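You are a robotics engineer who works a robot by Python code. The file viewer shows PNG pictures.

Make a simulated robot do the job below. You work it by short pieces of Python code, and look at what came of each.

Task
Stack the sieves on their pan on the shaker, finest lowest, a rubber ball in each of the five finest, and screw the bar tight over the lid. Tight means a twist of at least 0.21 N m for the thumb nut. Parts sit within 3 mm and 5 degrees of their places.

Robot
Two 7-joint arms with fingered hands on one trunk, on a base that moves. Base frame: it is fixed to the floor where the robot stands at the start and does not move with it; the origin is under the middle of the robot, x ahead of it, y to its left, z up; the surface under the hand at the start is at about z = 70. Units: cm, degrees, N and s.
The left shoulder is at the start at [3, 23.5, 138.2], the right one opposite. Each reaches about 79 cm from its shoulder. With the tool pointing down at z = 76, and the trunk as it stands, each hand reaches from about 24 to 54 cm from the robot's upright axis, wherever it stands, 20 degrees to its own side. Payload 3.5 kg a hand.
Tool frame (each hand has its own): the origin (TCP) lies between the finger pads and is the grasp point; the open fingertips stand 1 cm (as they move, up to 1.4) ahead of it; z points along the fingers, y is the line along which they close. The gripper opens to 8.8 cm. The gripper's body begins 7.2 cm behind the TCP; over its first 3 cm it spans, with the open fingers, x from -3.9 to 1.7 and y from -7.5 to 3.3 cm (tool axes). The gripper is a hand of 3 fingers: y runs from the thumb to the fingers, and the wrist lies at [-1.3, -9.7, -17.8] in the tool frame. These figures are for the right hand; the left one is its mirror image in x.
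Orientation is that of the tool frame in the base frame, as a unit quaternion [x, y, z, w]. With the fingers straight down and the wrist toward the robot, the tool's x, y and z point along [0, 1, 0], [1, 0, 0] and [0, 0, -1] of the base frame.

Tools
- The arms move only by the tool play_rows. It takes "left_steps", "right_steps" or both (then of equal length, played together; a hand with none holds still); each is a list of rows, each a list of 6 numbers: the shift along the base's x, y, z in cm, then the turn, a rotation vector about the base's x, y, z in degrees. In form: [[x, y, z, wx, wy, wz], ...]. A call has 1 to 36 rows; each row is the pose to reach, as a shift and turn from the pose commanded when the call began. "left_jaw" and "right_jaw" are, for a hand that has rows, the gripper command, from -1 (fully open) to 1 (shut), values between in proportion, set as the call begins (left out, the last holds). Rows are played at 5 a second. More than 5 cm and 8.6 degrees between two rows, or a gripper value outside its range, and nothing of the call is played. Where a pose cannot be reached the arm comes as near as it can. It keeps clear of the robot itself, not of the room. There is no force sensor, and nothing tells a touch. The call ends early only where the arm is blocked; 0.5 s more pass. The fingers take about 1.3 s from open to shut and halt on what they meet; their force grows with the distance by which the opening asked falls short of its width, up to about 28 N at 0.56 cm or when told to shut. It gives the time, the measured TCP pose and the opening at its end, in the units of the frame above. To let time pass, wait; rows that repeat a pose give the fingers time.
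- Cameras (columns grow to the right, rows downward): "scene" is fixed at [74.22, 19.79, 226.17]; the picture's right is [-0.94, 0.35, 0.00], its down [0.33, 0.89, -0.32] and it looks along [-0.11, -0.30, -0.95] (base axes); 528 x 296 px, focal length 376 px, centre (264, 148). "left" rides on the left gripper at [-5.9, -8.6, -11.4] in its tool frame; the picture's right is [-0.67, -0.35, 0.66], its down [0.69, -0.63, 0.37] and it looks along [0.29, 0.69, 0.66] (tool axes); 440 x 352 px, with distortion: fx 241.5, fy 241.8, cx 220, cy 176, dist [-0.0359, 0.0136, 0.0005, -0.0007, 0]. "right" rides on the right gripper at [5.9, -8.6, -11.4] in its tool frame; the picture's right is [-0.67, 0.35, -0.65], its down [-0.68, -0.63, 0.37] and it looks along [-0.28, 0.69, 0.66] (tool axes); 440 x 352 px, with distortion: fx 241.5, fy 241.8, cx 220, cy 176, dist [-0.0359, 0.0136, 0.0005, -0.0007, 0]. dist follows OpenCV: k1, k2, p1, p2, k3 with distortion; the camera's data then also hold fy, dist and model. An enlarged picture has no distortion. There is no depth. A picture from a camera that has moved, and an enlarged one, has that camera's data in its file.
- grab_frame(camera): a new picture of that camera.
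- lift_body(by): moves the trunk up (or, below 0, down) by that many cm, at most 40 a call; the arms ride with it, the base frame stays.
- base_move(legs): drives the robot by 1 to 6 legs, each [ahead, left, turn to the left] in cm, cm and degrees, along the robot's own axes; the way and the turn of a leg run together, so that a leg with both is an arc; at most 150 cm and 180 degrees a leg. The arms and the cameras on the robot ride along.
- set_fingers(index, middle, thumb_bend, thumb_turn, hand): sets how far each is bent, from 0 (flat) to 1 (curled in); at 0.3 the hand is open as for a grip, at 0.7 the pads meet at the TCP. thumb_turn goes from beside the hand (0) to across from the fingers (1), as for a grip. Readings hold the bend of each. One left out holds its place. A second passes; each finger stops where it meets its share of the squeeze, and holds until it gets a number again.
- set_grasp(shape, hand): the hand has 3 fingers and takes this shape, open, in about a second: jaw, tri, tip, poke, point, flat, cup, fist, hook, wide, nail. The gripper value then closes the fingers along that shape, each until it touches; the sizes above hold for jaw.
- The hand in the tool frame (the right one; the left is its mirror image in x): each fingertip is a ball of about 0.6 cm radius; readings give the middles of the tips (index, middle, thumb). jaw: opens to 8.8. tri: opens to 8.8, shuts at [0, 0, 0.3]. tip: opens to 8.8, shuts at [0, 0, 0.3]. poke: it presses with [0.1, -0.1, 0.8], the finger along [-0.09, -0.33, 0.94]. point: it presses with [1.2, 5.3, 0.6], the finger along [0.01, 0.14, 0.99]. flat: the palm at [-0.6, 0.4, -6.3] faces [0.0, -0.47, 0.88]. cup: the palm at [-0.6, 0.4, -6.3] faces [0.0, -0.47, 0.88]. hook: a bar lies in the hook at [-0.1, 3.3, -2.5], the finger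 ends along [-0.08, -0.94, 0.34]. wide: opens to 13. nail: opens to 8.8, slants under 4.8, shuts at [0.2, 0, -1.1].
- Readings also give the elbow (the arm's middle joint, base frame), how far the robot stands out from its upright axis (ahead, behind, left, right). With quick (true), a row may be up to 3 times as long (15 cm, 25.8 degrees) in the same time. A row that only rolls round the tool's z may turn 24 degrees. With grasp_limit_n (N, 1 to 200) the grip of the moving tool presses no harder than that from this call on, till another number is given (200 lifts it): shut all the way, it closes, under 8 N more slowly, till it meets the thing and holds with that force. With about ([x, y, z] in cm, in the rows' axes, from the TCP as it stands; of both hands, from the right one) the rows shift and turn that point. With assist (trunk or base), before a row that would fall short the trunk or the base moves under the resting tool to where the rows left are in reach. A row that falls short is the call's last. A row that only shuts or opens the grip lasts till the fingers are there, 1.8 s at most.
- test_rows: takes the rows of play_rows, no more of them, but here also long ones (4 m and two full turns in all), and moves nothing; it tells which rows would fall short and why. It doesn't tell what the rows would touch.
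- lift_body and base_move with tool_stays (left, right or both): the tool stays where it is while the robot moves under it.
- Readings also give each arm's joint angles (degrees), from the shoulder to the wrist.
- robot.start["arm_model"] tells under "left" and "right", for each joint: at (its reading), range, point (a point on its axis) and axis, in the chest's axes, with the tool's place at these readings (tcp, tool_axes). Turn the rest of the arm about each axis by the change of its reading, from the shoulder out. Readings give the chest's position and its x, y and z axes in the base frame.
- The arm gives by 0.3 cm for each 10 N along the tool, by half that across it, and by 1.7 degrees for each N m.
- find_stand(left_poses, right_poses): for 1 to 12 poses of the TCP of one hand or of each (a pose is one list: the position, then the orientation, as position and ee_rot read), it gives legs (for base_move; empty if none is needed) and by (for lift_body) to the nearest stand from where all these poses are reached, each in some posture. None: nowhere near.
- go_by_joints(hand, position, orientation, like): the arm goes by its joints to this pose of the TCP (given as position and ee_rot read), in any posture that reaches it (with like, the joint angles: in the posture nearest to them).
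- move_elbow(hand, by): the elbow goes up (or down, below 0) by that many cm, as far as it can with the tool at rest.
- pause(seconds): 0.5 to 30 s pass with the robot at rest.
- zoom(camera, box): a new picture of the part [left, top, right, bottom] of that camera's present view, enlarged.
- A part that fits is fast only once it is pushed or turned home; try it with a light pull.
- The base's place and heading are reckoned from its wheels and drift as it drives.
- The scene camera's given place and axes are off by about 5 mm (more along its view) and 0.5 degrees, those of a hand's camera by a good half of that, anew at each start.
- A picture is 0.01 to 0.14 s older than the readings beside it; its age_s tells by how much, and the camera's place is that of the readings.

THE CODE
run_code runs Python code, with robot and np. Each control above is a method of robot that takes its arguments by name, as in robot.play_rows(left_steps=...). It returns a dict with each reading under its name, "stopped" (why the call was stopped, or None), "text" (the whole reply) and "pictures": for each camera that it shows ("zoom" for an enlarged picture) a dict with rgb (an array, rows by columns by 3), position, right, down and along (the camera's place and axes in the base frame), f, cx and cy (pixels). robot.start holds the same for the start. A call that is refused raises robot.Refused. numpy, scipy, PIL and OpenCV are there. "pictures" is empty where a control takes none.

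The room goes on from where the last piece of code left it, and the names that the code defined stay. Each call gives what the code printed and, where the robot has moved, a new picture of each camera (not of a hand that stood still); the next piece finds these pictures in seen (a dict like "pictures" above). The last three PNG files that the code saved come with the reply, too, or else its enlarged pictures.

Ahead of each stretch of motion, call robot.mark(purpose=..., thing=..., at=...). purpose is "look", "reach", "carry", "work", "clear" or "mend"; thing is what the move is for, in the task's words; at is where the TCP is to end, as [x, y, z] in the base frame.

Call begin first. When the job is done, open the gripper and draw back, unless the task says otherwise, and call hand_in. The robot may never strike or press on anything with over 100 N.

Request:
begin()

```text
The code runs in /workdir/runs/start0.
clock: 0.0
left_position: [46.49, -3.7, 123.9]
left_ee_rot: [0.707, 0.707, -0.001, 0.0]
left_width: 8.76
left_shape: jaw
left_bend: [0.3, 0.3, 0.3, 0.97]
left_fingertips: [[-0.52, 4.88, 0.11], [0.9, 4.97, 0.23], [0.01, -5.03, 0.02]]
left_joint angles: [86.5, 26.8, -65.2, 98.9, 92.5, -116.8, 123.7]
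left_elbow: [33.16, 26.27, 138.02]
right_position: [38.18, -39.14, 119.24]
right_ee_rot: [0.707, 0.707, 0.0, 0.0]
right_width: 8.74
right_shape: jaw
right_bend: [0.3, 0.3, 0.3, 0.97]
right_fingertips: [[0.57, 4.95, 0.17], [-0.91, 5.07, 0.32], [0.02, -5.05, 0.12]]
right_joint angles: [-9.8, 111.7, -0.7, 125.7, 84.7, -47.1, 62.6]
right_elbow: [4.2, -52.09, 147.34]
trunk travel left (down, up): [-43.7, 1.8]
robot x, y, heading: [0.07, -0.11, 0.0]
stands out: [53.0, 23.0, 32.0, 59.9]
chest position: [-2.77, -0.24, 136.36]
chest axes: [[1.0, 0.0, -0.0031], [0.0, 1.0, 0.0016], [0.0031, -0.0016, 1.0]]
at 0 s; pictures: scene, right, left
```

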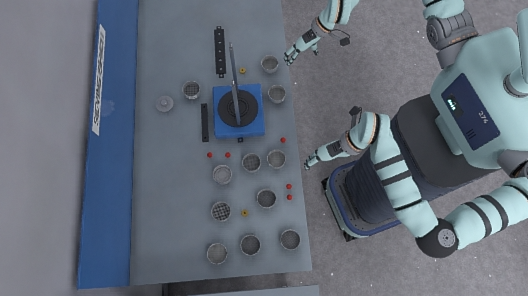

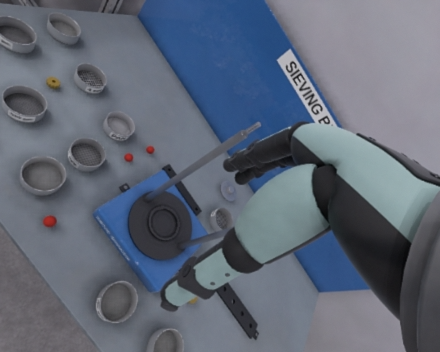

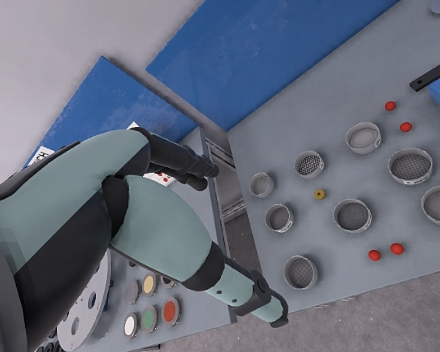

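```python
import numpy as np, cv2
from PIL import Image
print(robot.start.keys())
print(robot.start['arm_model'])
for k,v in robot.start['pictures'].items():
    print(k,{a:b for a,b in v.items() if a!='rgb'}, v['rgb'].shape)
def zs(cam,box,name):
    r=robot.zoom(camera=cam,box=box)
    p=r['pictures']['zoom']
    Image.fromarray(p['rgb']).save(name)
    return p
z1=zs('scene',[140,15,310,145],'z1.png')
z2=zs('scene',[170,130,320,275],'z2.png')
print({a:b for a,b in z1.items() if a!='rgb'}, z1['rgb'].shape)
```

```text
dict_keys(['stopped', 'text', 'clock', 'left_position', 'left_ee_rot', 'left_width', 'left_shape', 'left_bend', 'left_fingertips', 'left_joint angles', 'left_elbow', 'right_position', 'right_ee_rot', 'right_width', 'right_shape', 'right_bend', 'right_fingertips', 'right_joint angles', 'right_elbow', 'trunk travel left (down, up)', 'robot x, y, heading', 'stands out', 'chest position', 'chest axes', 'pictures', 'arm_model'])
{'left': {'at': [86.52, 26.83, -65.15, 98.9, 92.52, -116.76, 123.69], 'range': [[-66.0, 170.0], [-23.0, 147.0], [-147.0, 147.0], [2.0, 144.0], [-164.0, 164.0], [-164.0, 164.0], [-172.0, 172.0]], 'point': [[3.77, 17.52, 0.09], [5.75, 23.7, 1.87], [14.64, 25.31, 1.82], [35.9, 26.24, 2.06], [38.99, 17.24, 3.27], [39.43, -2.03, 5.78], [42.76, -2.04, 1.39]], 'axis': [[0.0005, -0.9558, -0.294], [0.0591, -0.2935, 0.9541], [-0.9841, -0.1777, 0.0063], [0.0168, -0.1284, -0.9916], [-0.0226, 0.9914, -0.1287], [-0.8767, 0.4795, -0.0385], [-0.6047, 0.0014, 0.7965]], 'slides': [False, False, False, False, False, False, False], 'tcp': [49.18, -3.34, -11.97], 'tool_axes': [[-0.0008, 1.0, -0.0024], [1.0, 0.0008, 0.0036], [0.0036, -0.0024, -1.0]]}, 'right': {'at': [-9.8, 111.73, -0.68, 125.75, 84.73, -47.1, 62.57], 'range': [[-66.0, 170.0], [-23.0, 147.0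], [-147.0, 147.0], [2.0, 144.0], [-164.0, 164.0], [-164.0, 164.0], [-172.0, 172.0]], 'point': [[3.77, -17.09, 0.15], [3.43, -23.82, 0.18], [3.54, -32.21, 3.53], [6.66, -51.94, 10.85], [15.58, -49.66, 8.17], [30.95, -39.97, 1.26], [34.28, -39.99, -3.12]], 'axis': [[-0.0005, -0.9549, 0.297], [-0.9857, 0.0505, 0.1608], [0.0128, -0.9287, 0.3706], [0.1797, 0.3667, 0.9128], [0.7908, 0.498, -0.3558], [0.9143, -0.3993, 0.0676], [0.6049, -0.0022, -0.7963]], 'slides': [False, False, False, False, False, False, False], 'tcp': [40.71, -38.75, -16.49], 'tool_axes': [[0.0006, 1.0, -0.0023], [1.0, -0.0006, 0.0039], [0.0039, -0.0023, -1.0]]}}
scene {'position': array([ 74.22,  19.79, 226.17]), 'right': array([-0.9368,  0.3499,  0.    ]), 'down': array([ 0.331 ,  0.8862, -0.3241]), 'along': array([-0.1134, -0.3036, -0.946 ]), 'f': 375.7, 'cx': 264.0, 'cy': 148.0, 'age_s': 0.085} (296, 528, 3)
right {'position': array([ 29.56, -33.29, 130.85]), 'right': array([ 0.3494, -0.6703,  0.6546]), 'down': array([-0.63  , -0.6852, -0.3653]), 'along': array([ 0.6935, -0.2847, -0.6618]), 'f': 241.5, 'cx': 220.0, 'cy': 176.0, 'fy': 241.8, 'dist': array([-0.0359,  0.0136,  0.0005, -0.0007,  0.    ]), 'model': 'radial', 'age_s': 0.024} (352, 440, 3)
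left {'position': array([ 38.18,  -9.49, 135.42]), 'right': array([-0.3476, -0.6697, -0.6563]), 'down': array([-0.631 ,  0.6848, -0.3646]), 'along': array([ 0.6936,  0.2874, -0.6606]), 'f': 241.5, 'cx': 220.0, 'cy': 176.0, 'fy': 241.8, 'dist': array([-0.0359,  0.0136,  0.0005, -0.0007,  0.    ]), 'model': 'radial', 'age_s': 0.039} (352, 440, 3)
{'position': array([ 74.22,  19.79, 226.17]), 'right': array([-0.9368,  0.3499,  0.    ]), 'down': array([ 0.331 ,  0.8862, -0.3241]), 'along': array([-0.1134, -0.3036, -0.946 ]), 'f': 855.5, 'cx': 352.8, 'cy': 302.8, 'age_s': 0.085} (296, 528, 3)
at 0 s; pictures: z1.png, z2.png
```

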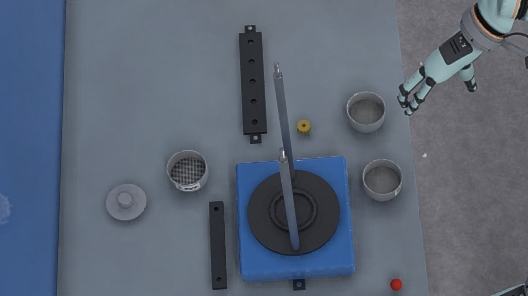

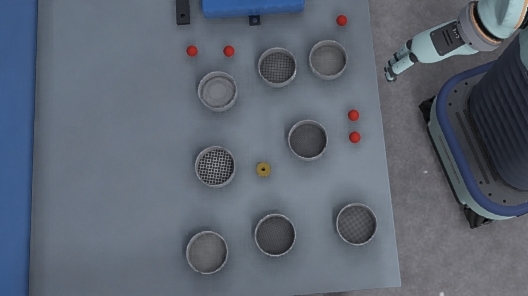

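```python
def zb(cam,cx,cy,w=88):
    W,H=(528,296) if cam=='scene' else (440,352)
    h=w*H/W
    r=robot.zoom(camera=cam,box=[cx-w/2,cy-h/2,cx+w/2,cy+h/2])
    return r['pictures']['zoom']
def mosaic(ps,name,cols=2,scale=1):
    ims=[p['rgb'] if isinstance(p,dict) else p for p in ps]
    if scale!=1: ims=[cv2.resize(i,None,fx=scale,fy=scale,interpolation=cv2.INTER_CUBIC) for i in ims]
    h=max(i.shape[0] for i in ims);w=max(i.shape[1] for i in ims)
    rows=(len(ims)+cols-1)//cols
    M=np.zeros((rows*h,cols*w,3),np.uint8)
    for k,i in enumerate(ims):
        M[(k//cols)*h:(k//cols)*h+i.shape[0],(k%cols)*w:(k%cols)*w+i.shape[1]]=i
    Image.fromarray(M).save(name)
S={}
for n,(x,y) in dict(a=(245,55),b=(250,105),c=(185,100),d=(235,160),e=(275,180),f=(235,210),g=(235,248),h=(275,235)).items():
    S[n]=zb('scene',x,y)
mosaic([S[k] for k in 'abcd'],'m1.png',scale=1.5)
mosaic([S[k] for k in 'efgh'],'m2.png',scale=1.5)
```

```text
at 0 s; pictures: m1.png, m2.png
```

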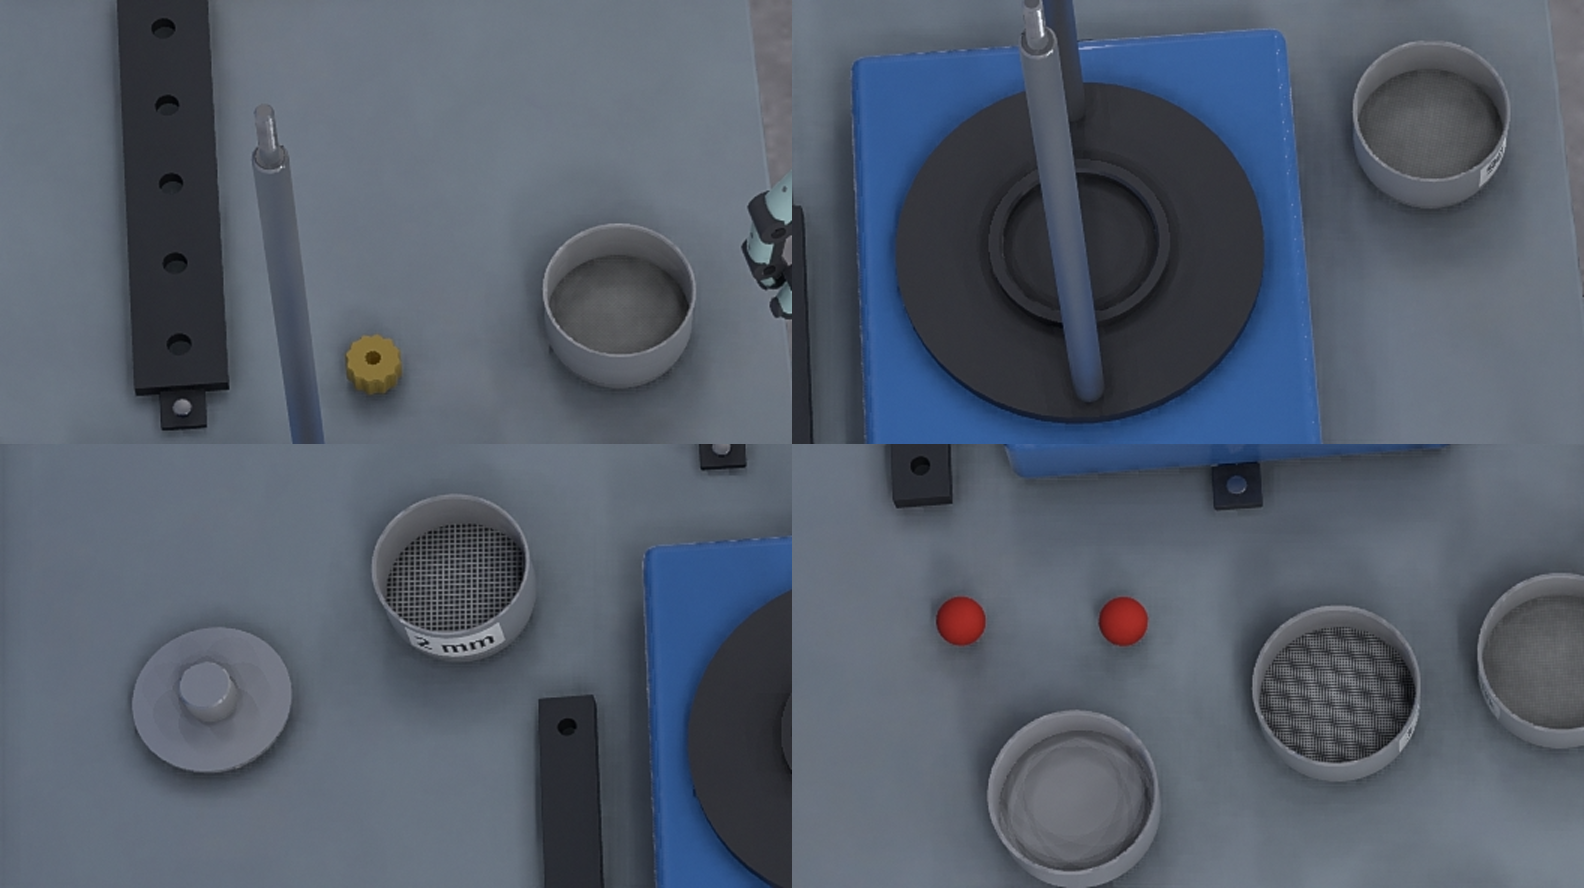

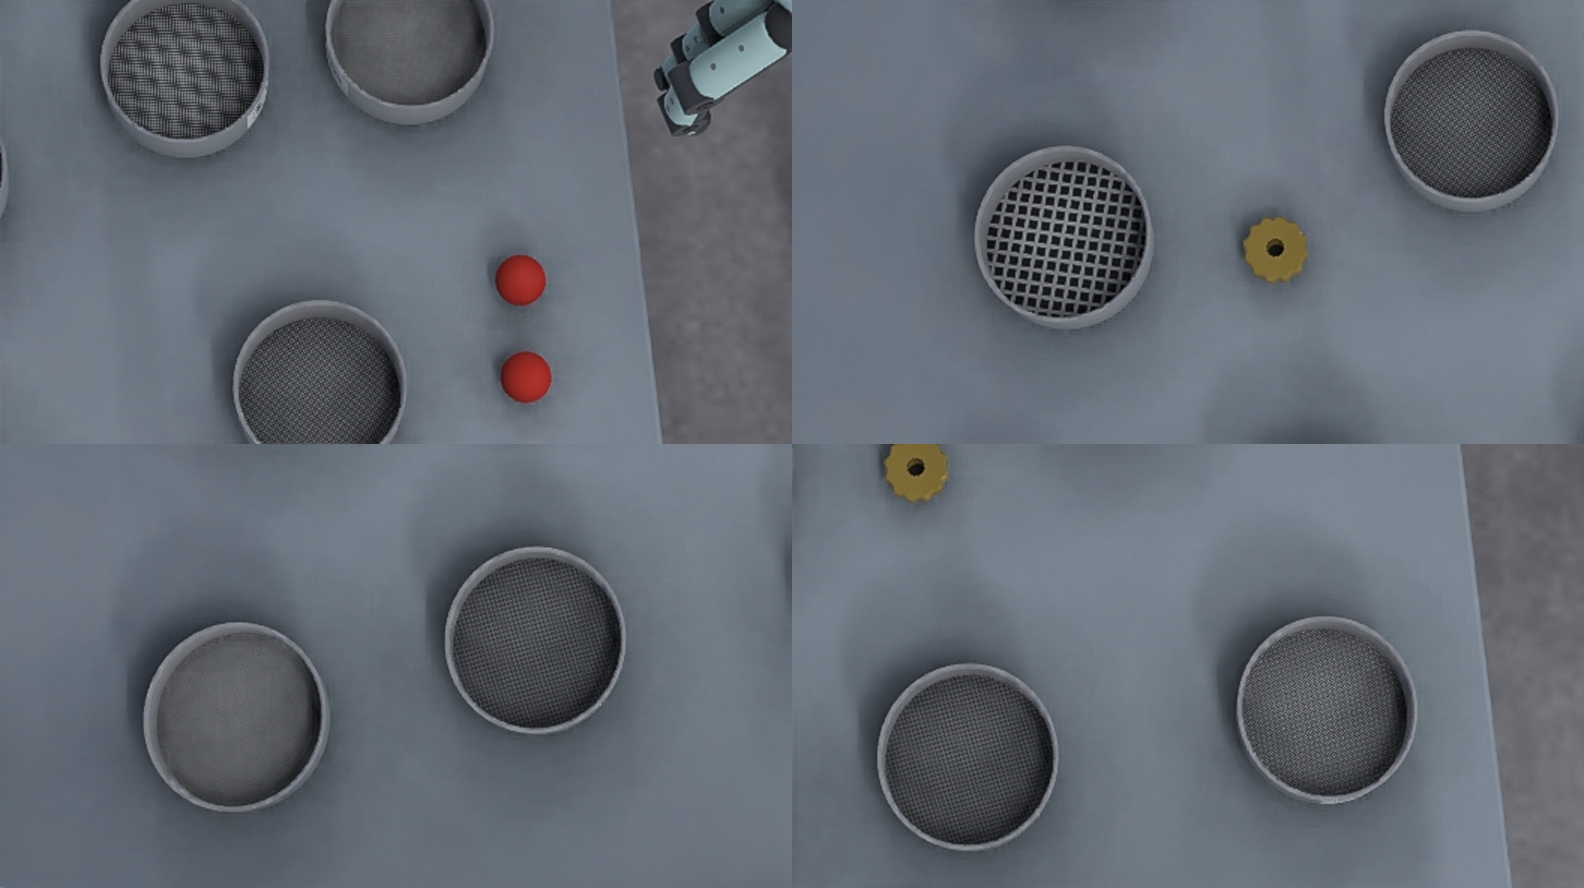

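```python
R={}
for n,(x,y) in dict(a=(20,35),b=(64,30),c=(91,80),d=(25,104),e=(44,175),f=(87,155),g=(119,126),h=(117,302),i=(166,335)).items():
    w=74
    x=min(max(x,w/2),440-w/2); y=min(max(y,w*.4),352-w*.4)
    R[n]=zb('right',x,y,w)
mosaic(list(R.values()),'m1.png',cols=3,scale=1.2)
L={}
for n,(x,y) in dict(a=(261,185),b=(279,217),c=(301,272),d=(309,164),e=(352,214),f=(363,137),g=(410,166),h=(430,205)).items():
    w=74
    x=min(max(x,w/2),440-w/2); y=min(max(y,w*.4),352-w*.4)
    L[n]=zb('left',x,y,w)
mosaic(list(L.values()),'m2.png',cols=3,scale=1.2)
```

```text
at 0 s; pictures: m1.png, m2.png
```

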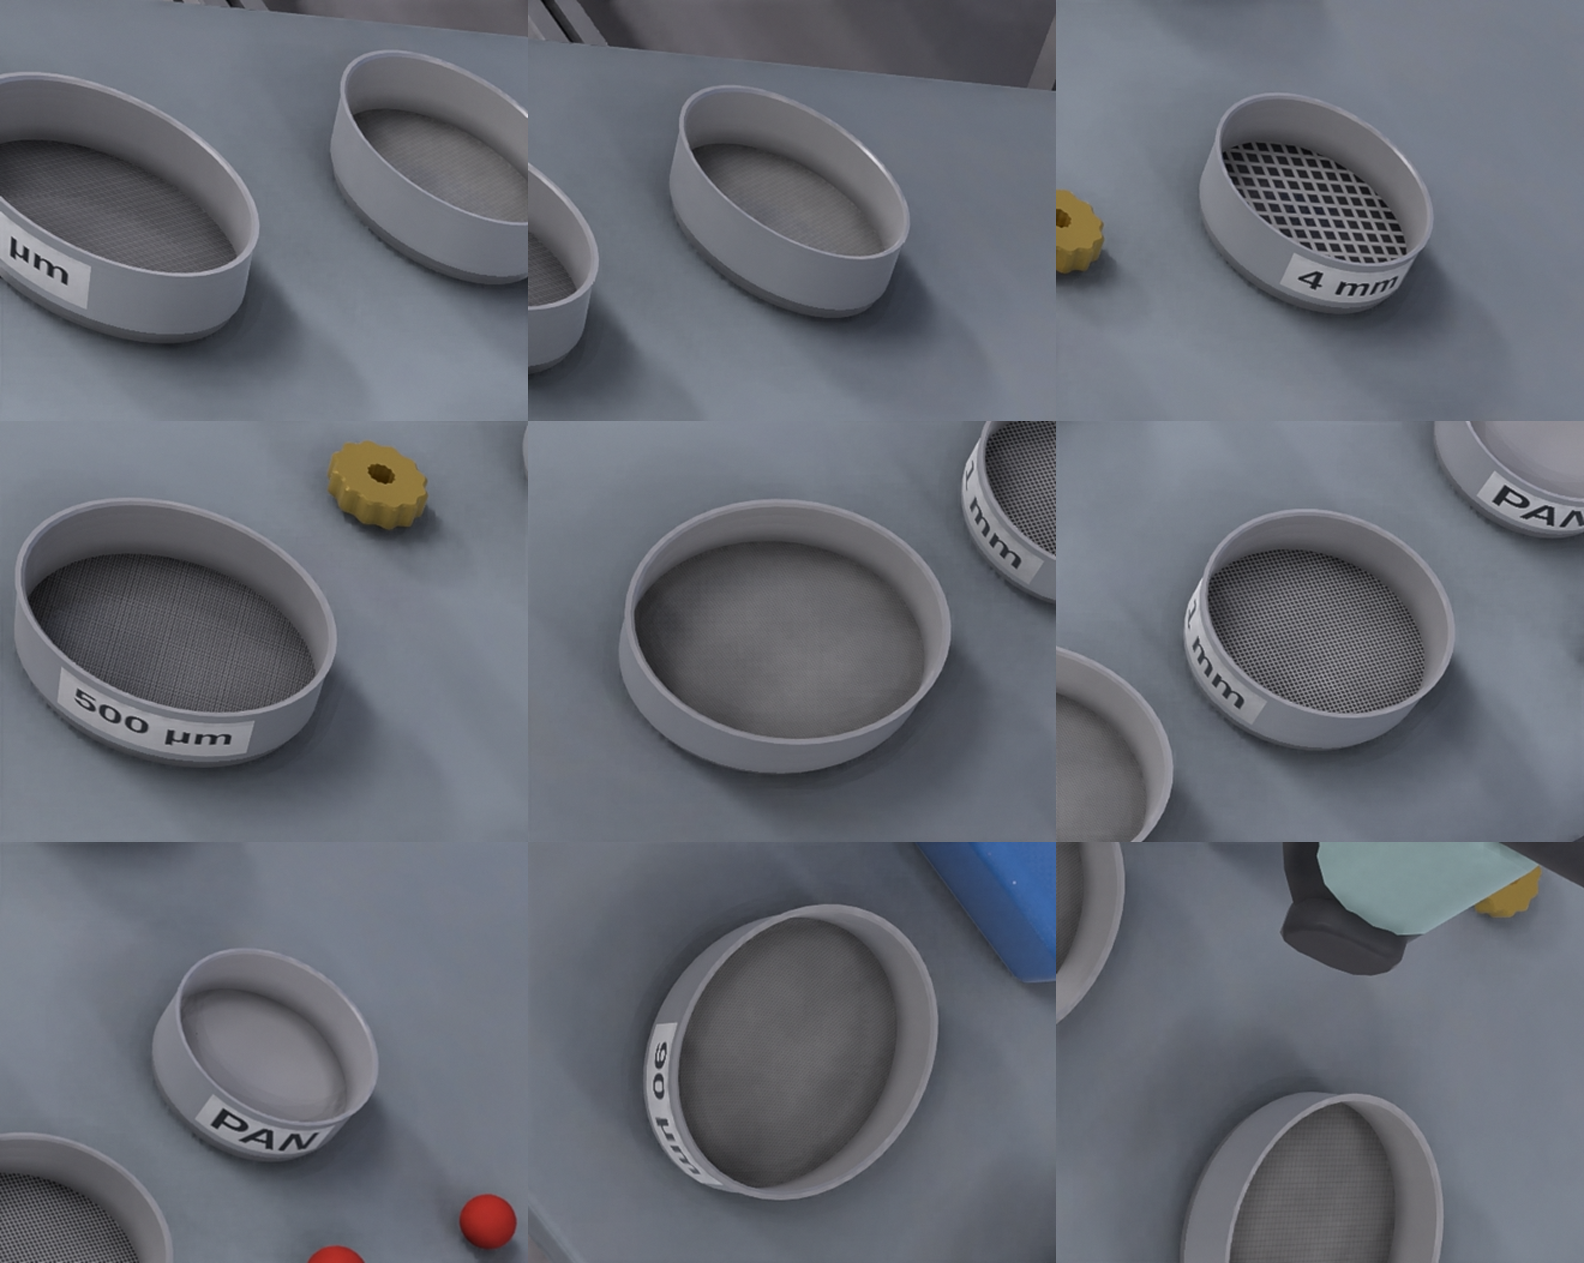

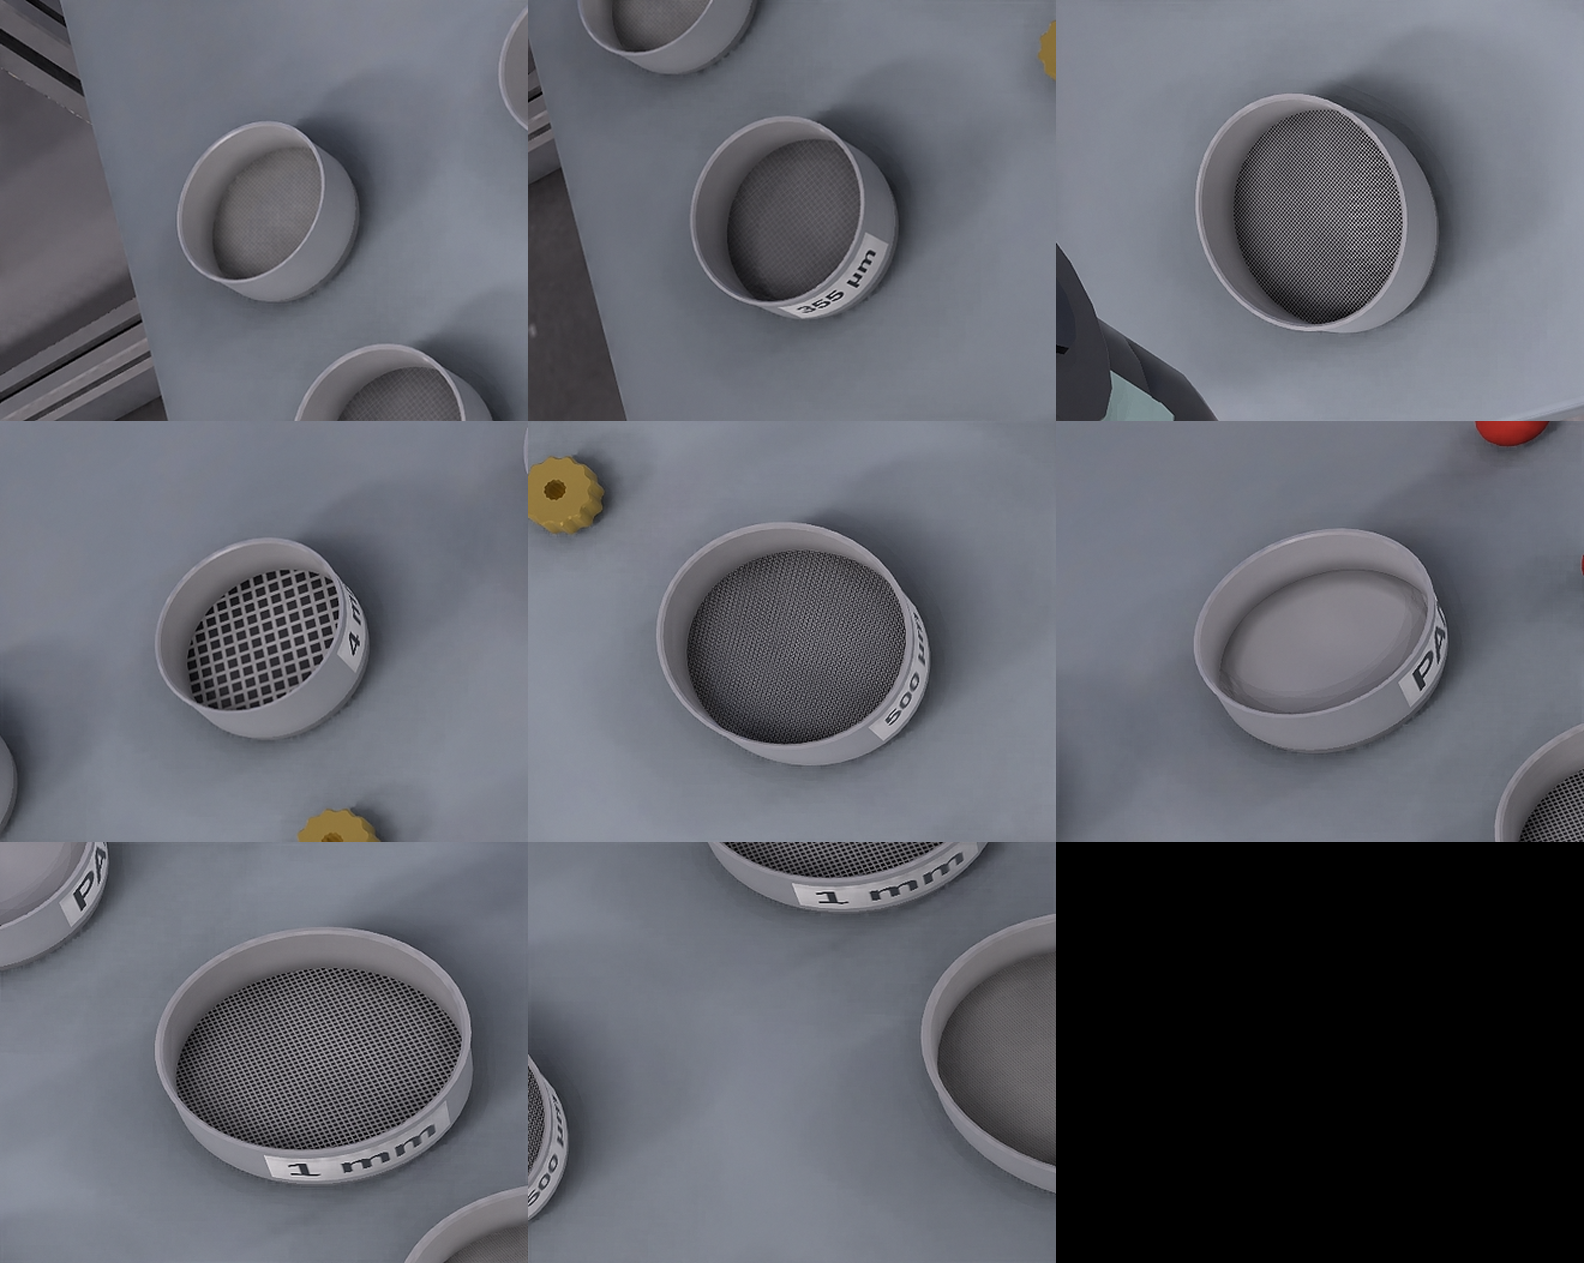

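```python
def ray(p,u,v):
    x=(u-p['cx'])/p['f']; y=(v-p['cy'])/p.get('fy',p['f'])
    if 'dist' in p and p.get('dist') is not None:
        K=np.array([[p['f'],0,p['cx']],[0,p.get('fy',p['f']),p['cy']],[0,0,1]])
        x,y=cv2.undistortPoints(np.array([[[u,v]]],float),K,np.array(p['dist'],float))[0,0]
    d=np.array(p['right'])*x+np.array(p['down'])*y+np.array(p['along'])
    return np.array(p['position'],float),d/np.linalg.norm(d)
def onz(p,u,v,z):
    o,d=ray(p,u,v); return o+d*(z-o[2])/d[2]
def proj(p,P):
    P=np.atleast_2d(np.array(P,float))-np.array(p['position'])
    c=np.stack([P@p['right'],P@p['down'],P@p['along']],1)
    x=c[:,0]/c[:,2];y=c[:,1]/c[:,2]
    if 'dist' in p and p.get('dist') is not None:
        k1,k2,p1,p2,k3=p['dist'];r2=x*x+y*y
        f=1+k1*r2+k2*r2*r2+k3*r2**3
        x,y=x*f+2*p1*x*y+p2*(r2+2*x*x),y*f+p1*(r2+2*y*y)+2*p2*x*y
    return np.stack([x*p['f']+p['cx'],y*p.get('fy',p['f'])+p['cy']],1)
def tri(rays):
    A=np.zeros((3,3));b=np.zeros(3)
    for o,d in rays:
        M=np.eye(3)-np.outer(d,d);A+=M;b+=M@o
    X=np.linalg.solve(A,b)
    return X,[round(float(np.linalg.norm(np.cross(X-o,d))),2) for o,d in rays]
def reds(p,minA=8):
    im=p['rgb'].astype(int)
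    m=((im[...,0]>im[...,1]*1.8)&(im[...,0]>im[...,2]*1.8)&(im[...,0]>60)).astype(np.uint8)
    n,l,st,c=cv2.connectedComponentsWithStats(m)
    return [(c[i][0],c[i][1],st[i][4]) for i in range(1,n) if st[i][4]>=minA]
P0=robot.start['pictures']
for k in P0: print(k,np.round(reds(P0[k],5),1))
def zat(cam,P,w=None,base=None):
    base=base or robot.grab_frame(camera=cam)['pictures'][cam]
    u,v=proj(base,P)[0]
    W,H=(528,296) if cam=='scene' else (440,352)
    w=w or W/6
    h=w*H/W
    if not(0<=u<=W and 0<=v<=H): return None
    u=min(max(u,w/2),W-w/2);v=min(max(v,h/2),H-h/2)
    return zb(cam,u,v,w)
np.set_printoptions(precision=2,suppress=True,linewidth=160)
for u,v,a in reds(P0['scene'],5):
    X=onz(P0['scene'],u,v,71.2)
    print(X,[proj(P0[k],X)[0] for k in ('left','right')])
```

```text
scene [[282.7 139.5  14. ]
 [209.3 154.5  14. ]
 [227.3 154.5  14. ]
 [288.5 186.   16. ]
 [289.  196.6  17. ]]
right [[149.9 149.4  38. ]
 [128.3 157.1  49. ]
 [ 49.1 220.9 114. ]]
left [[389.8 105.7  71. ]
 [405.5 126.8  88. ]
 [159.8 173.8   6. ]
 [164.9 179.1   8. ]
 [396.8 248.2 116. ]
 [374.1 254.9 102. ]
 [169.1 311.1 160. ]]
[ 46.56 -30.77  71.2 ] [array([518.97, 196.13]), array([ 55.9 , 220.19])]
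[ 78.9  -35.45  71.2 ] [array([390.11, 100.73]), array([154.01, 150.65])]
[ 71.59 -32.72  71.2 ] [array([405.18, 121.42]), array([133.08, 158.15])]
[ 51.89 -10.47  71.2 ] [array([394.6 , 240.85]), array([ -7.25, 137.45])]
[53.38 -6.18 71.2 ] [array([372.76, 247.13]), array([-19.47, 118.36])]
at 0 s; pictures: none, as the robot has not moved
```

```python
def ballfit(p,near=None):
    im=p['rgb'].astype(float)
    m=((im[...,0]-im[...,1]>22)&(im[...,0]>im[...,1]*1.35)&(im[...,0]>im[...,2]*1.35)&(np.abs(im[...,1]-im[...,2])<25)).astype(np.uint8)
    n,l,st,c=cv2.connectedComponentsWithStats(m)
    best=None
    for i in range(1,n):
        if st[i][4]<30: continue
        d=np.linalg.norm(c[i]-(near if near is not None else np.array([p['rgb'].shape[1]/2,p['rgb'].shape[0]/2])))
        if best is None or d<best[0]: best=(d,i)
    i=best[1]
    return c[i]+0.5, st[i][4]
bal={'b1':dict(scene=(282.7,139.5),right=(49.1,220.9)),
'b2':dict(scene=(209.3,154.5),right=(149.9,149.4),left=(389.8,105.7)),
'b3':dict(scene=(227.3,154.5),right=(128.3,157.1),left=(405.5,126.8)),
'b4':dict(scene=(288.5,186),left=(396.8,248.2)),
'b5':dict(scene=(289,196.6),left=(374.1,254.9))}
BO={}
for b,d in bal.items():
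    rs=[];BO[b]={}
    for cam,(u,v) in d.items():
        W=528 if cam=='scene' else 440
        w=W/6
        uu=min(max(u,w/2),W-w/2)
        p=zb(cam,uu,v,w)
        o,dd=ray(P0[cam],u+.5,v+.5)
        near=proj(p,o+dd*100)[0]
        c,a=ballfit(p,near)
        rs.append(ray(p,*c)); BO[b][cam]=(p,c,a)
    X,e=tri(rs)
    print(b,X,e,[ (k,round(2*np.sqrt(a/np.pi)/p['f']*((X-p['position'])@p['along']),2)) for k,(p,c,a) in BO[b].items()])
```

```text
b1 [ 46.12 -30.35  70.58] [0.4, 0.4] [('scene', np.float64(2.4)), ('right', np.float64(2.72))]
b2 [ 78.59 -34.85  70.47] [0.58, 0.35, 0.4] [('scene', np.float64(2.4)), ('right', np.float64(2.49)), ('left', np.float64(2.74))]
b3 [ 71.17 -32.12  70.44] [0.58, 0.36, 0.42] [('scene', np.float64(2.4)), ('right', np.float64(2.51)), ('left', np.float64(2.77))]
b4 [ 51.18 -10.17  68.76] [0.59, 0.59] [('scene', np.float64(2.43)), ('left', np.float64(2.84))]
b5 [52.66 -5.66 69.15] [0.66, 0.66] [('scene', np.float64(2.42)), ('left', np.float64(2.77))]
at 0 s; pictures: 038_zoom.png, 039_zoom.png, 040_zoom.png
```

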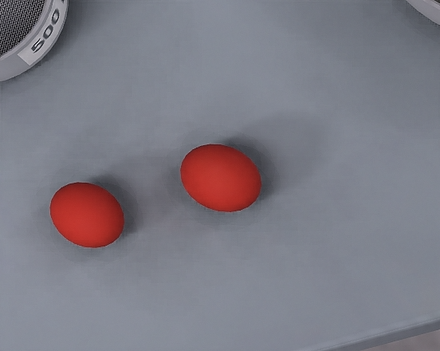

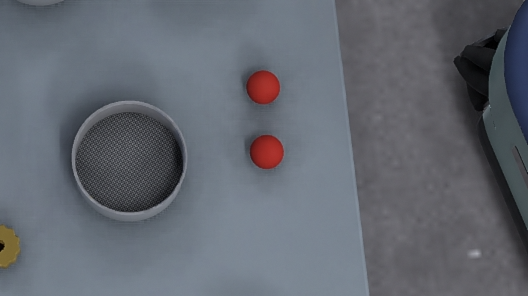

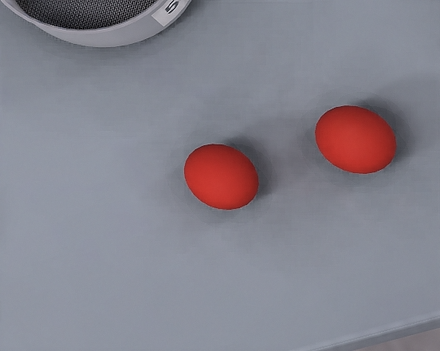

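```python
r1=zb('right',170,225,170); r2=zb('right',235,140,74); r3=zb('right',230,200,74); r4=zb('right',130,250,110)
mosaic([r1,r2,r3,r4],'m1.png',cols=2,scale=1.8)
l1=zb('left',110,270,200); l2=zb('left',180,180,110); l3=zb('left',50,170,100); l4=zb('left',330,290,150)
mosaic([l1,l2,l3,l4],'m2.png',cols=2,scale=1.8)
s1=zb('scene',360,200,200); s2=zb('scene',240,260,200); s3=zb('scene',130,90,150); s4=zb('scene',250,45,160)
mosaic([s1,s2,s3,s4],'m3.png',cols=2,scale=1.5)
```

```text
Traceback (most recent call last):
  File "code6", line 6, in <module>
    s1=zb('scene',360,200,200); s2=zb('scene',240,260,200); s3=zb('scene',130,90,150); s4=zb('scene',250,45,160)
                                   ~~^^^^^^^^^^^^^^^^^^^^^
  File "code2", line 5, in zb
    r=robot.zoom(camera=cam,box=[cx-w/2,cy-h/2,cx+w/2,cy+h/2])
Refused: 316.06060606060606 is not a number from 0 to 296
at 0 s; pictures: m1.png, m2.png
```

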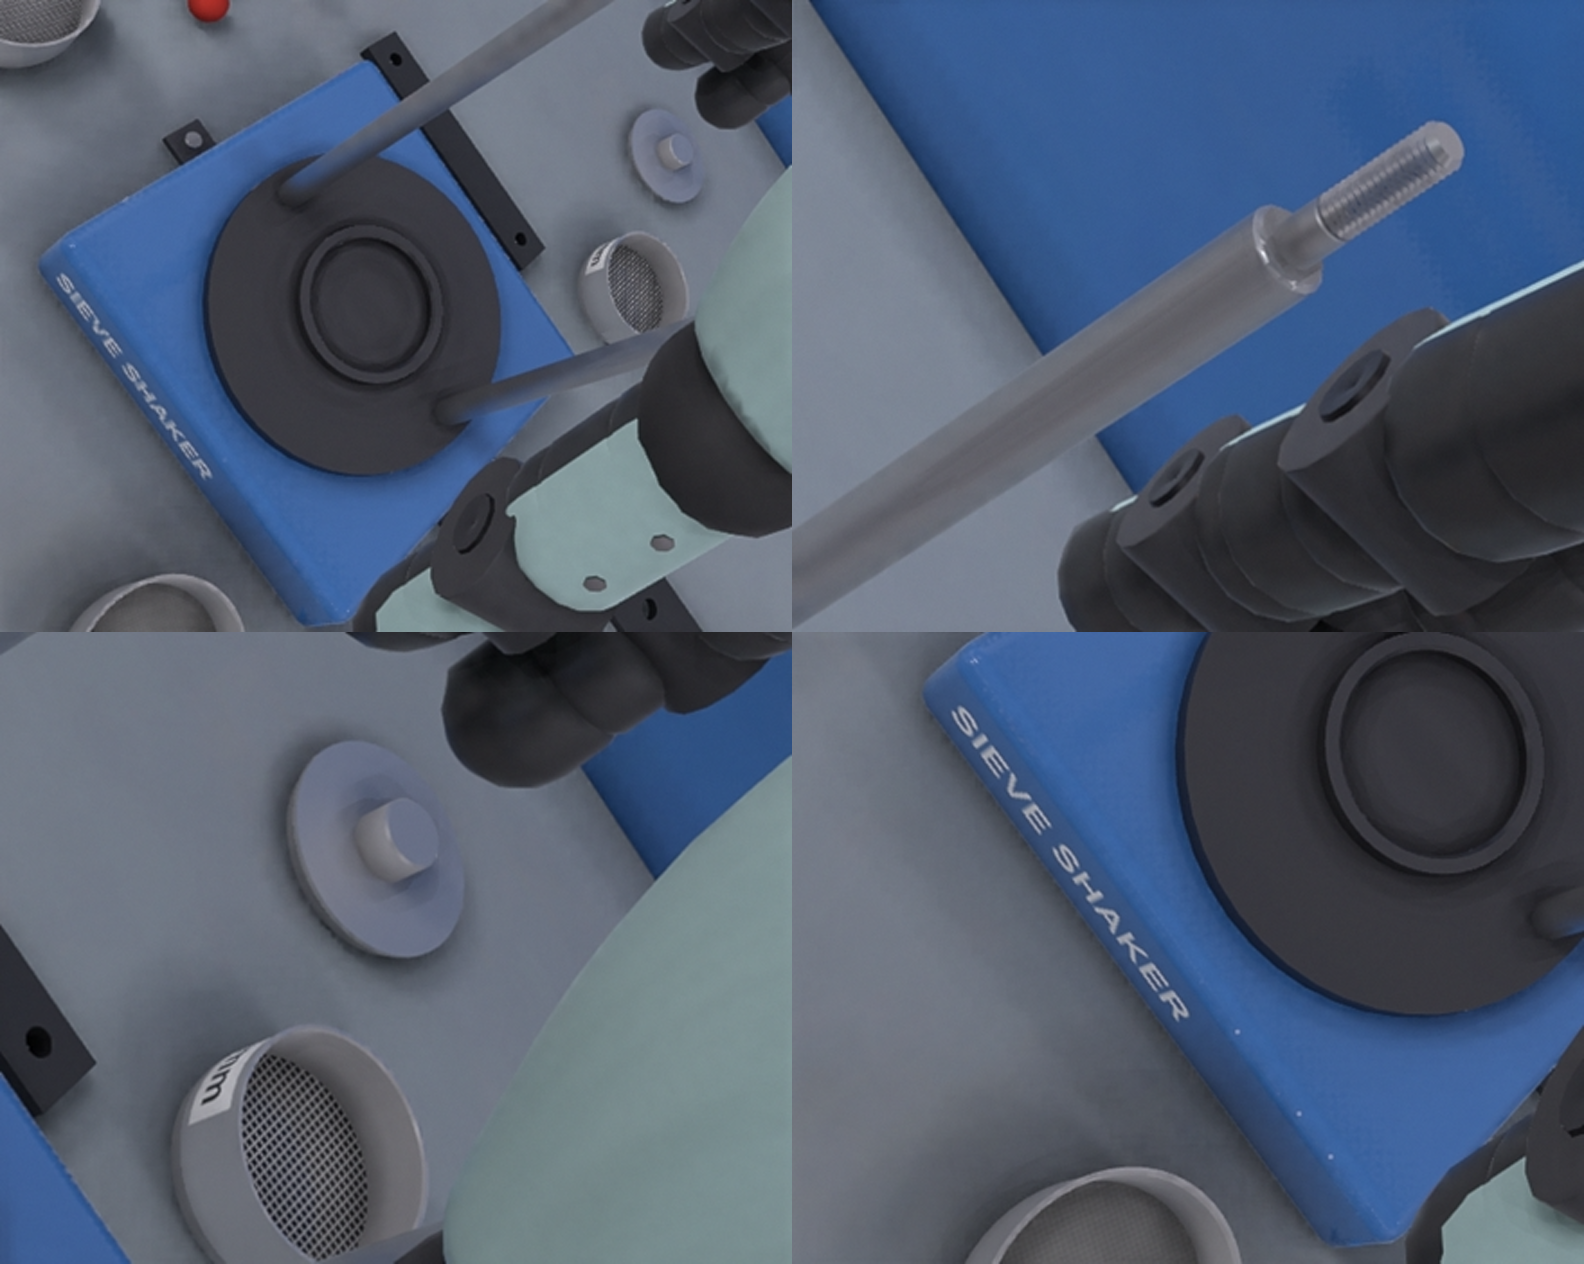

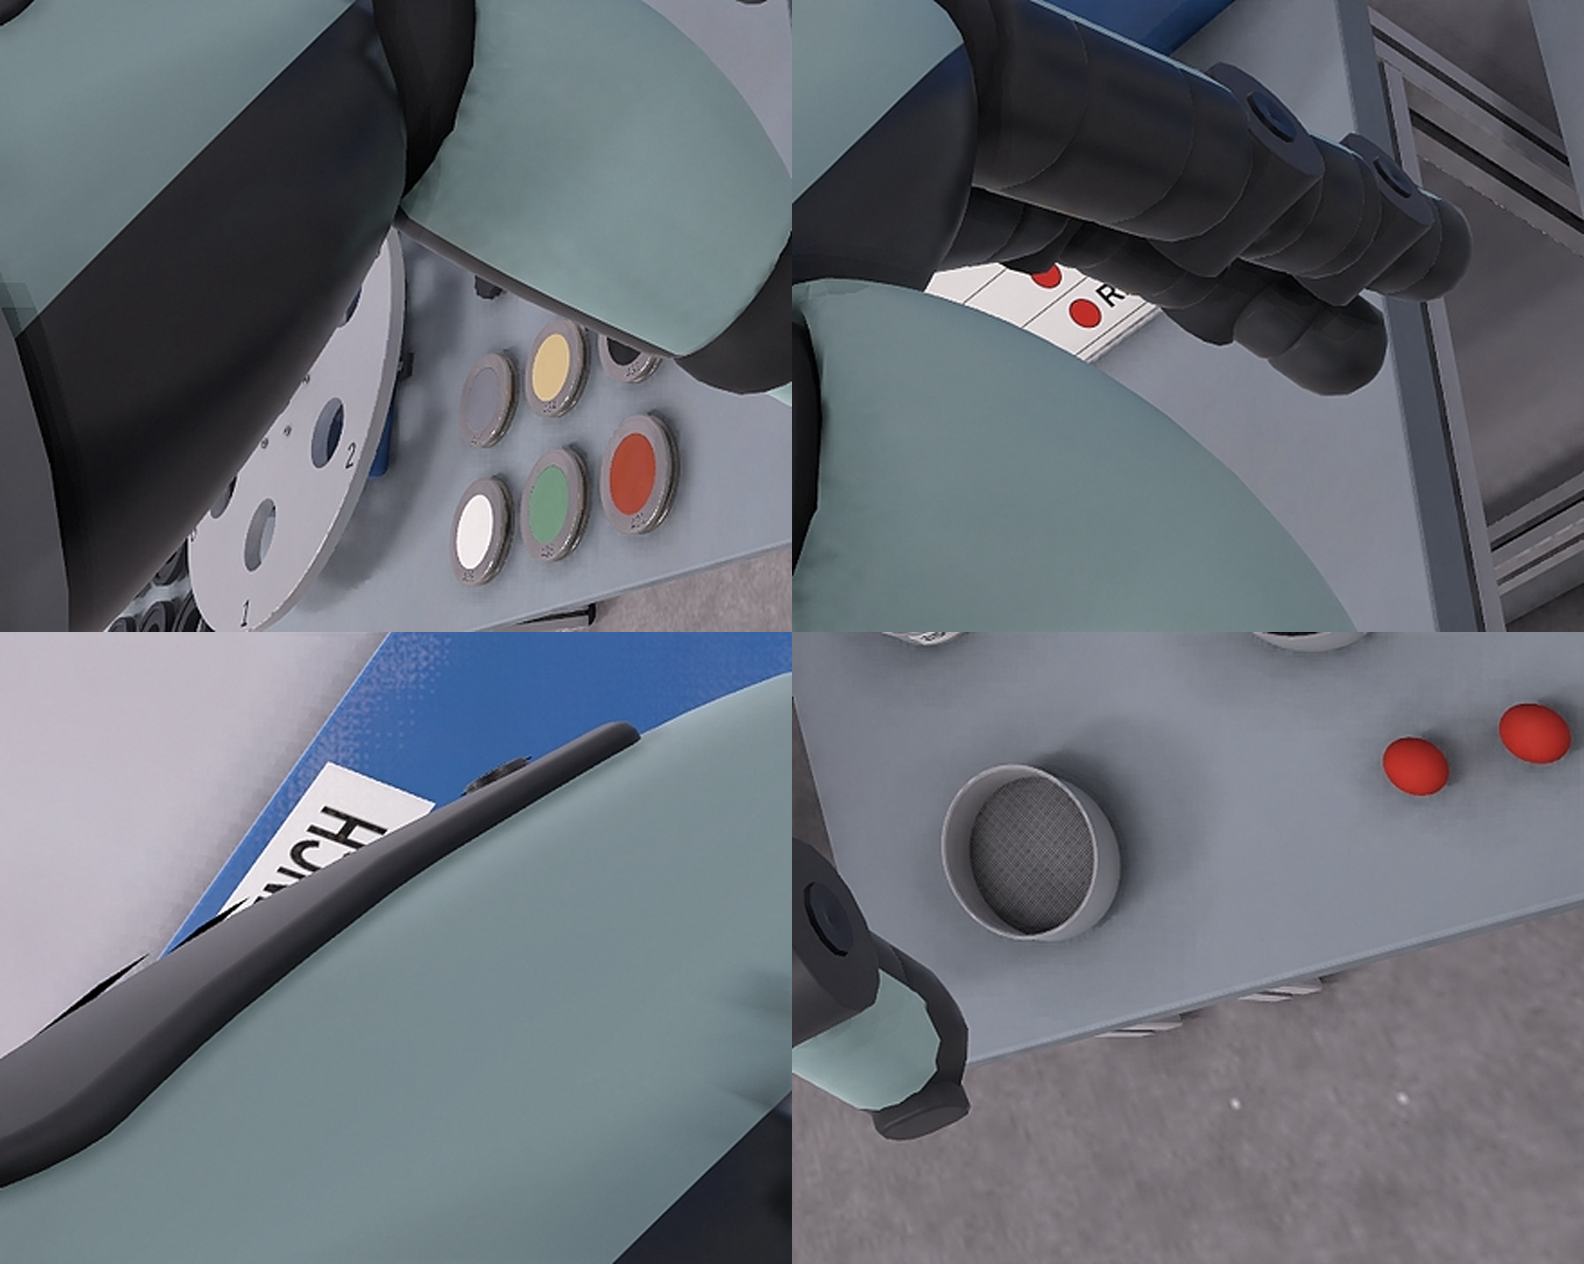

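```python
def zb(cam,cx,cy,w=None):
    W,H=(528,296) if cam=='scene' else (440,352)
    w=w or W/6
    h=w*H/W
    cx=min(max(cx,w/2+1e-6),W-w/2-1e-6);cy=min(max(cy,h/2+1e-6),H-h/2-1e-6)
    r=robot.zoom(camera=cam,box=[cx-w/2,cy-h/2,cx+w/2,cy+h/2])
    p=r['pictures']['zoom']; p['cam']=cam
    return p
sc=P0['scene']
pix=dict(A=(270,63),B=(277,93),C=(191,88.5),pan=(222,174),D=(251,161.5),E=(276.5,158.5),F=(266.5,198),G=(220.5,211),H=(217,253.5),I=(250,244),J=(290,239))
for k,(u,v) in pix.items(): print(k,onz(sc,u,v,73))
for k,(u,v,z) in dict(lid=(164,103,71),n1=(242.5,70.5,71),n2=(244.5,213,71),seat=(238,107,76),bar1=(204,107,71),bar2=(205,137,71),e1=(283,0,70),e2=(312,270,70),e3=(130,288,70),e4=(139,0,70),bs1=(322,181,20),bs2=(350,238,20)).items(): print(k,onz(sc,u,v,z))
# rod tops
def mpt(p,x,y,s,ox=0,oy=0): return ray(p,(x-ox)/s,(y-oy)/s)
print('rod L top',tri([mpt(S['b'],1033,3,1.5,792,0),mpt(r2,1443,143,1.8,792,0)]))
print('rod L shoulder',tri([mpt(S['b'],1038,42,1.5,792,0),mpt(r2,1287,248,1.8,792,0)]))
print('rod L foot',tri([mpt(S['b'],1088,388,1.5,792,0),mpt(r1,290,195,1.8)]))
print('rod R foot',tri([mpt(S['b'],1070,108,1.5,792,0),mpt(r1,447,409,1.8)]))
print('seat',tri([mpt(S['b'],1079,241,1.5,792,0),mpt(r1,372,304,1.8)]))
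print('lid knob',tri([mpt(S['c'],205,686,1.5,0,444),mpt(r3,412,833,1.8,0,632)]))
print('bar hole R',tri([mpt(S['c'],567,727,1.5,0,444),mpt(r1,520,239,1.8)]))
print('bar hole L',tri([mpt(S['d'],920,466,1.5,792,444),mpt(r1,396,60,1.8)]))
s1=zb('scene',360,200,200); s2=zb('scene',240,260,200); s3=zb('scene',130,90,150); s4=zb('scene',220,120,100)
mosaic([s1,s2,s3,s4],'m3.png',cols=2,scale=1.5)
```

```text
A [ 38.55 -67.71  73.  ]
B [ 41.1  -52.01  73.  ]
C [ 76.99 -67.85  73.  ]
pan [ 76.47 -24.72  73.  ]
D [ 63.17 -25.61  73.  ]
E [ 52.52 -23.06  73.  ]
F [62.52 -8.6  73.  ]
G [ 81.96 -10.15  73.  ]
H [88.51  5.24 73.  ]
I [75.13  6.36 73.  ]
J [59.56 10.11 73.  ]
lid [ 90.69 -66.23  71.  ]
n1 [ 51.62 -69.6   71.  ]
n2 [73.06 -6.29 71.  ]
seat [ 60.25 -50.22  76.  ]
bar1 [ 74.23 -57.94  71.  ]
bar2 [ 78.2  -43.92  71.  ]
e1 [  18.65 -101.4    70.  ]
e2 [55.56 24.08 70.  ]
e3 [124.59   5.42  70.  ]
e4 [  87.18 -126.99   70.  ]
bs1 [ 25.78 -16.55  20.  ]
bs2 [24.16 17.53 20.  ]
rod L top (array([ 62.18, -42.45, 113.4 ]), [0.18, 0.18])
rod L shoulder (array([ 62.21, -42.48, 110.28]), [0.2, 0.2])
rod L foot (array([ 62.31, -42.67,  75.26]), [0.34, 0.34])
rod R foot (array([ 58.3 , -57.15,  75.54]), [0.23, 0.23])
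seat (array([ 60.23, -50.02,  75.65]), [0.31, 0.31])
lid knob (array([ 90.54, -65.56,  72.28]), [0.31, 0.31])
bar hole R (array([ 74.16, -57.87,  70.66]), [0.31, 0.31])
bar hole L (array([ 78.13, -43.28,  70.75]), [0.36, 0.36])
at 0 s; pictures: m3.png
```

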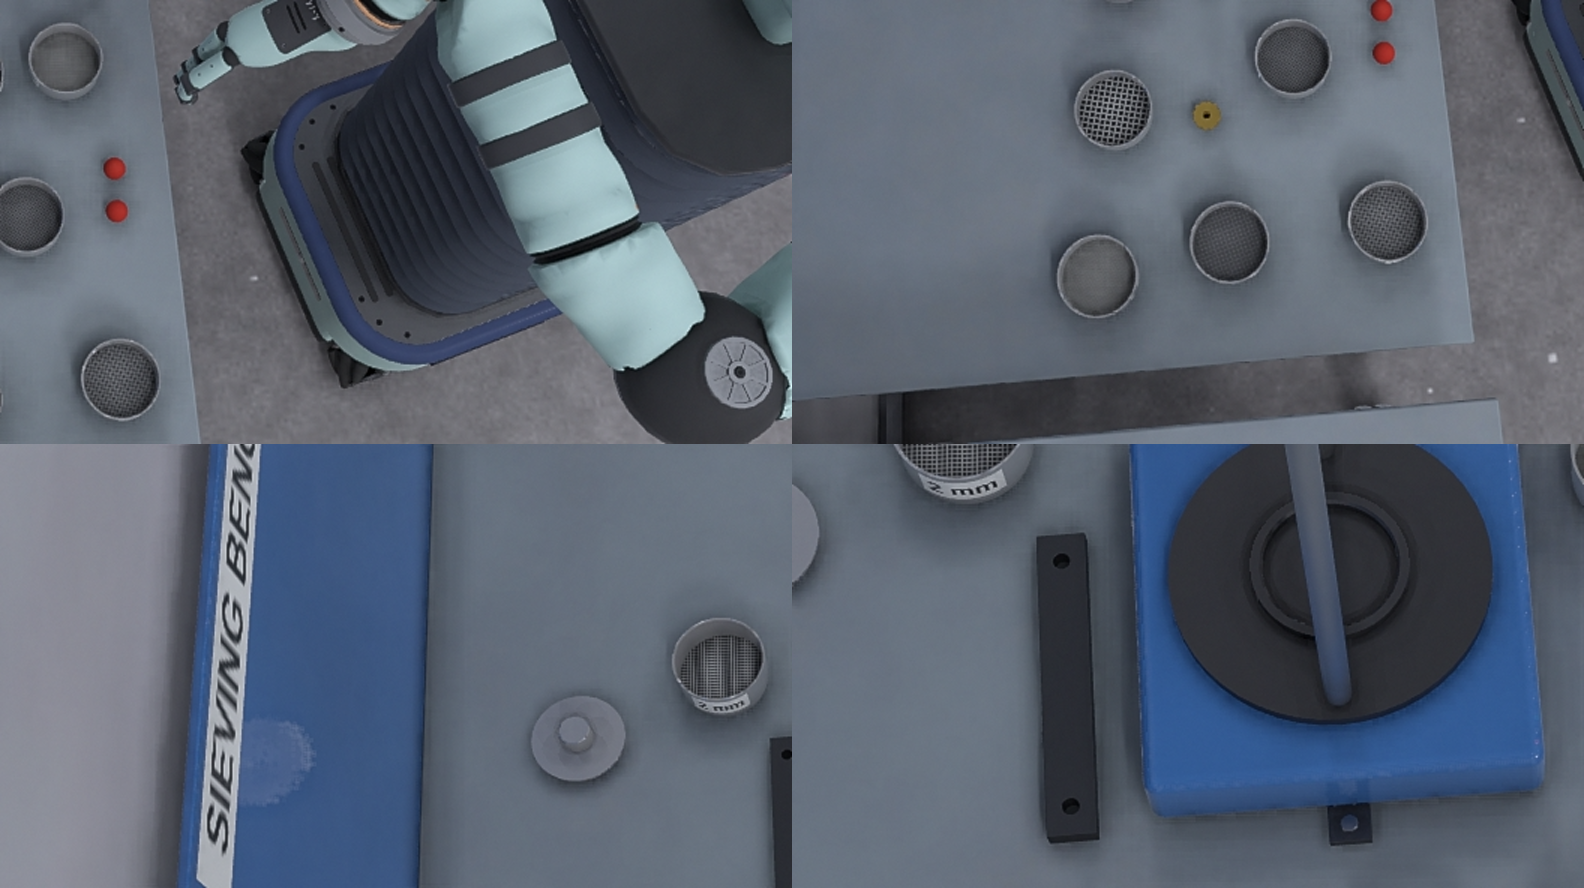

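```python
pa=zb('right',25,104); pb=zb('left',410,166); pc=zb('scene',250,244); pd=zb('right',91,80)
mosaic([pa['rgb'][40:320,:320],pd['rgb'][50:290,90:350]],'m1.png',cols=2,scale=3)
mosaic([pc['rgb'][70:230,180:350],S['c']['rgb'][20:240,70:380]],'m2.png',cols=2,scale=3)
```

```text
at 0 s; pictures: m1.png, m2.png
```

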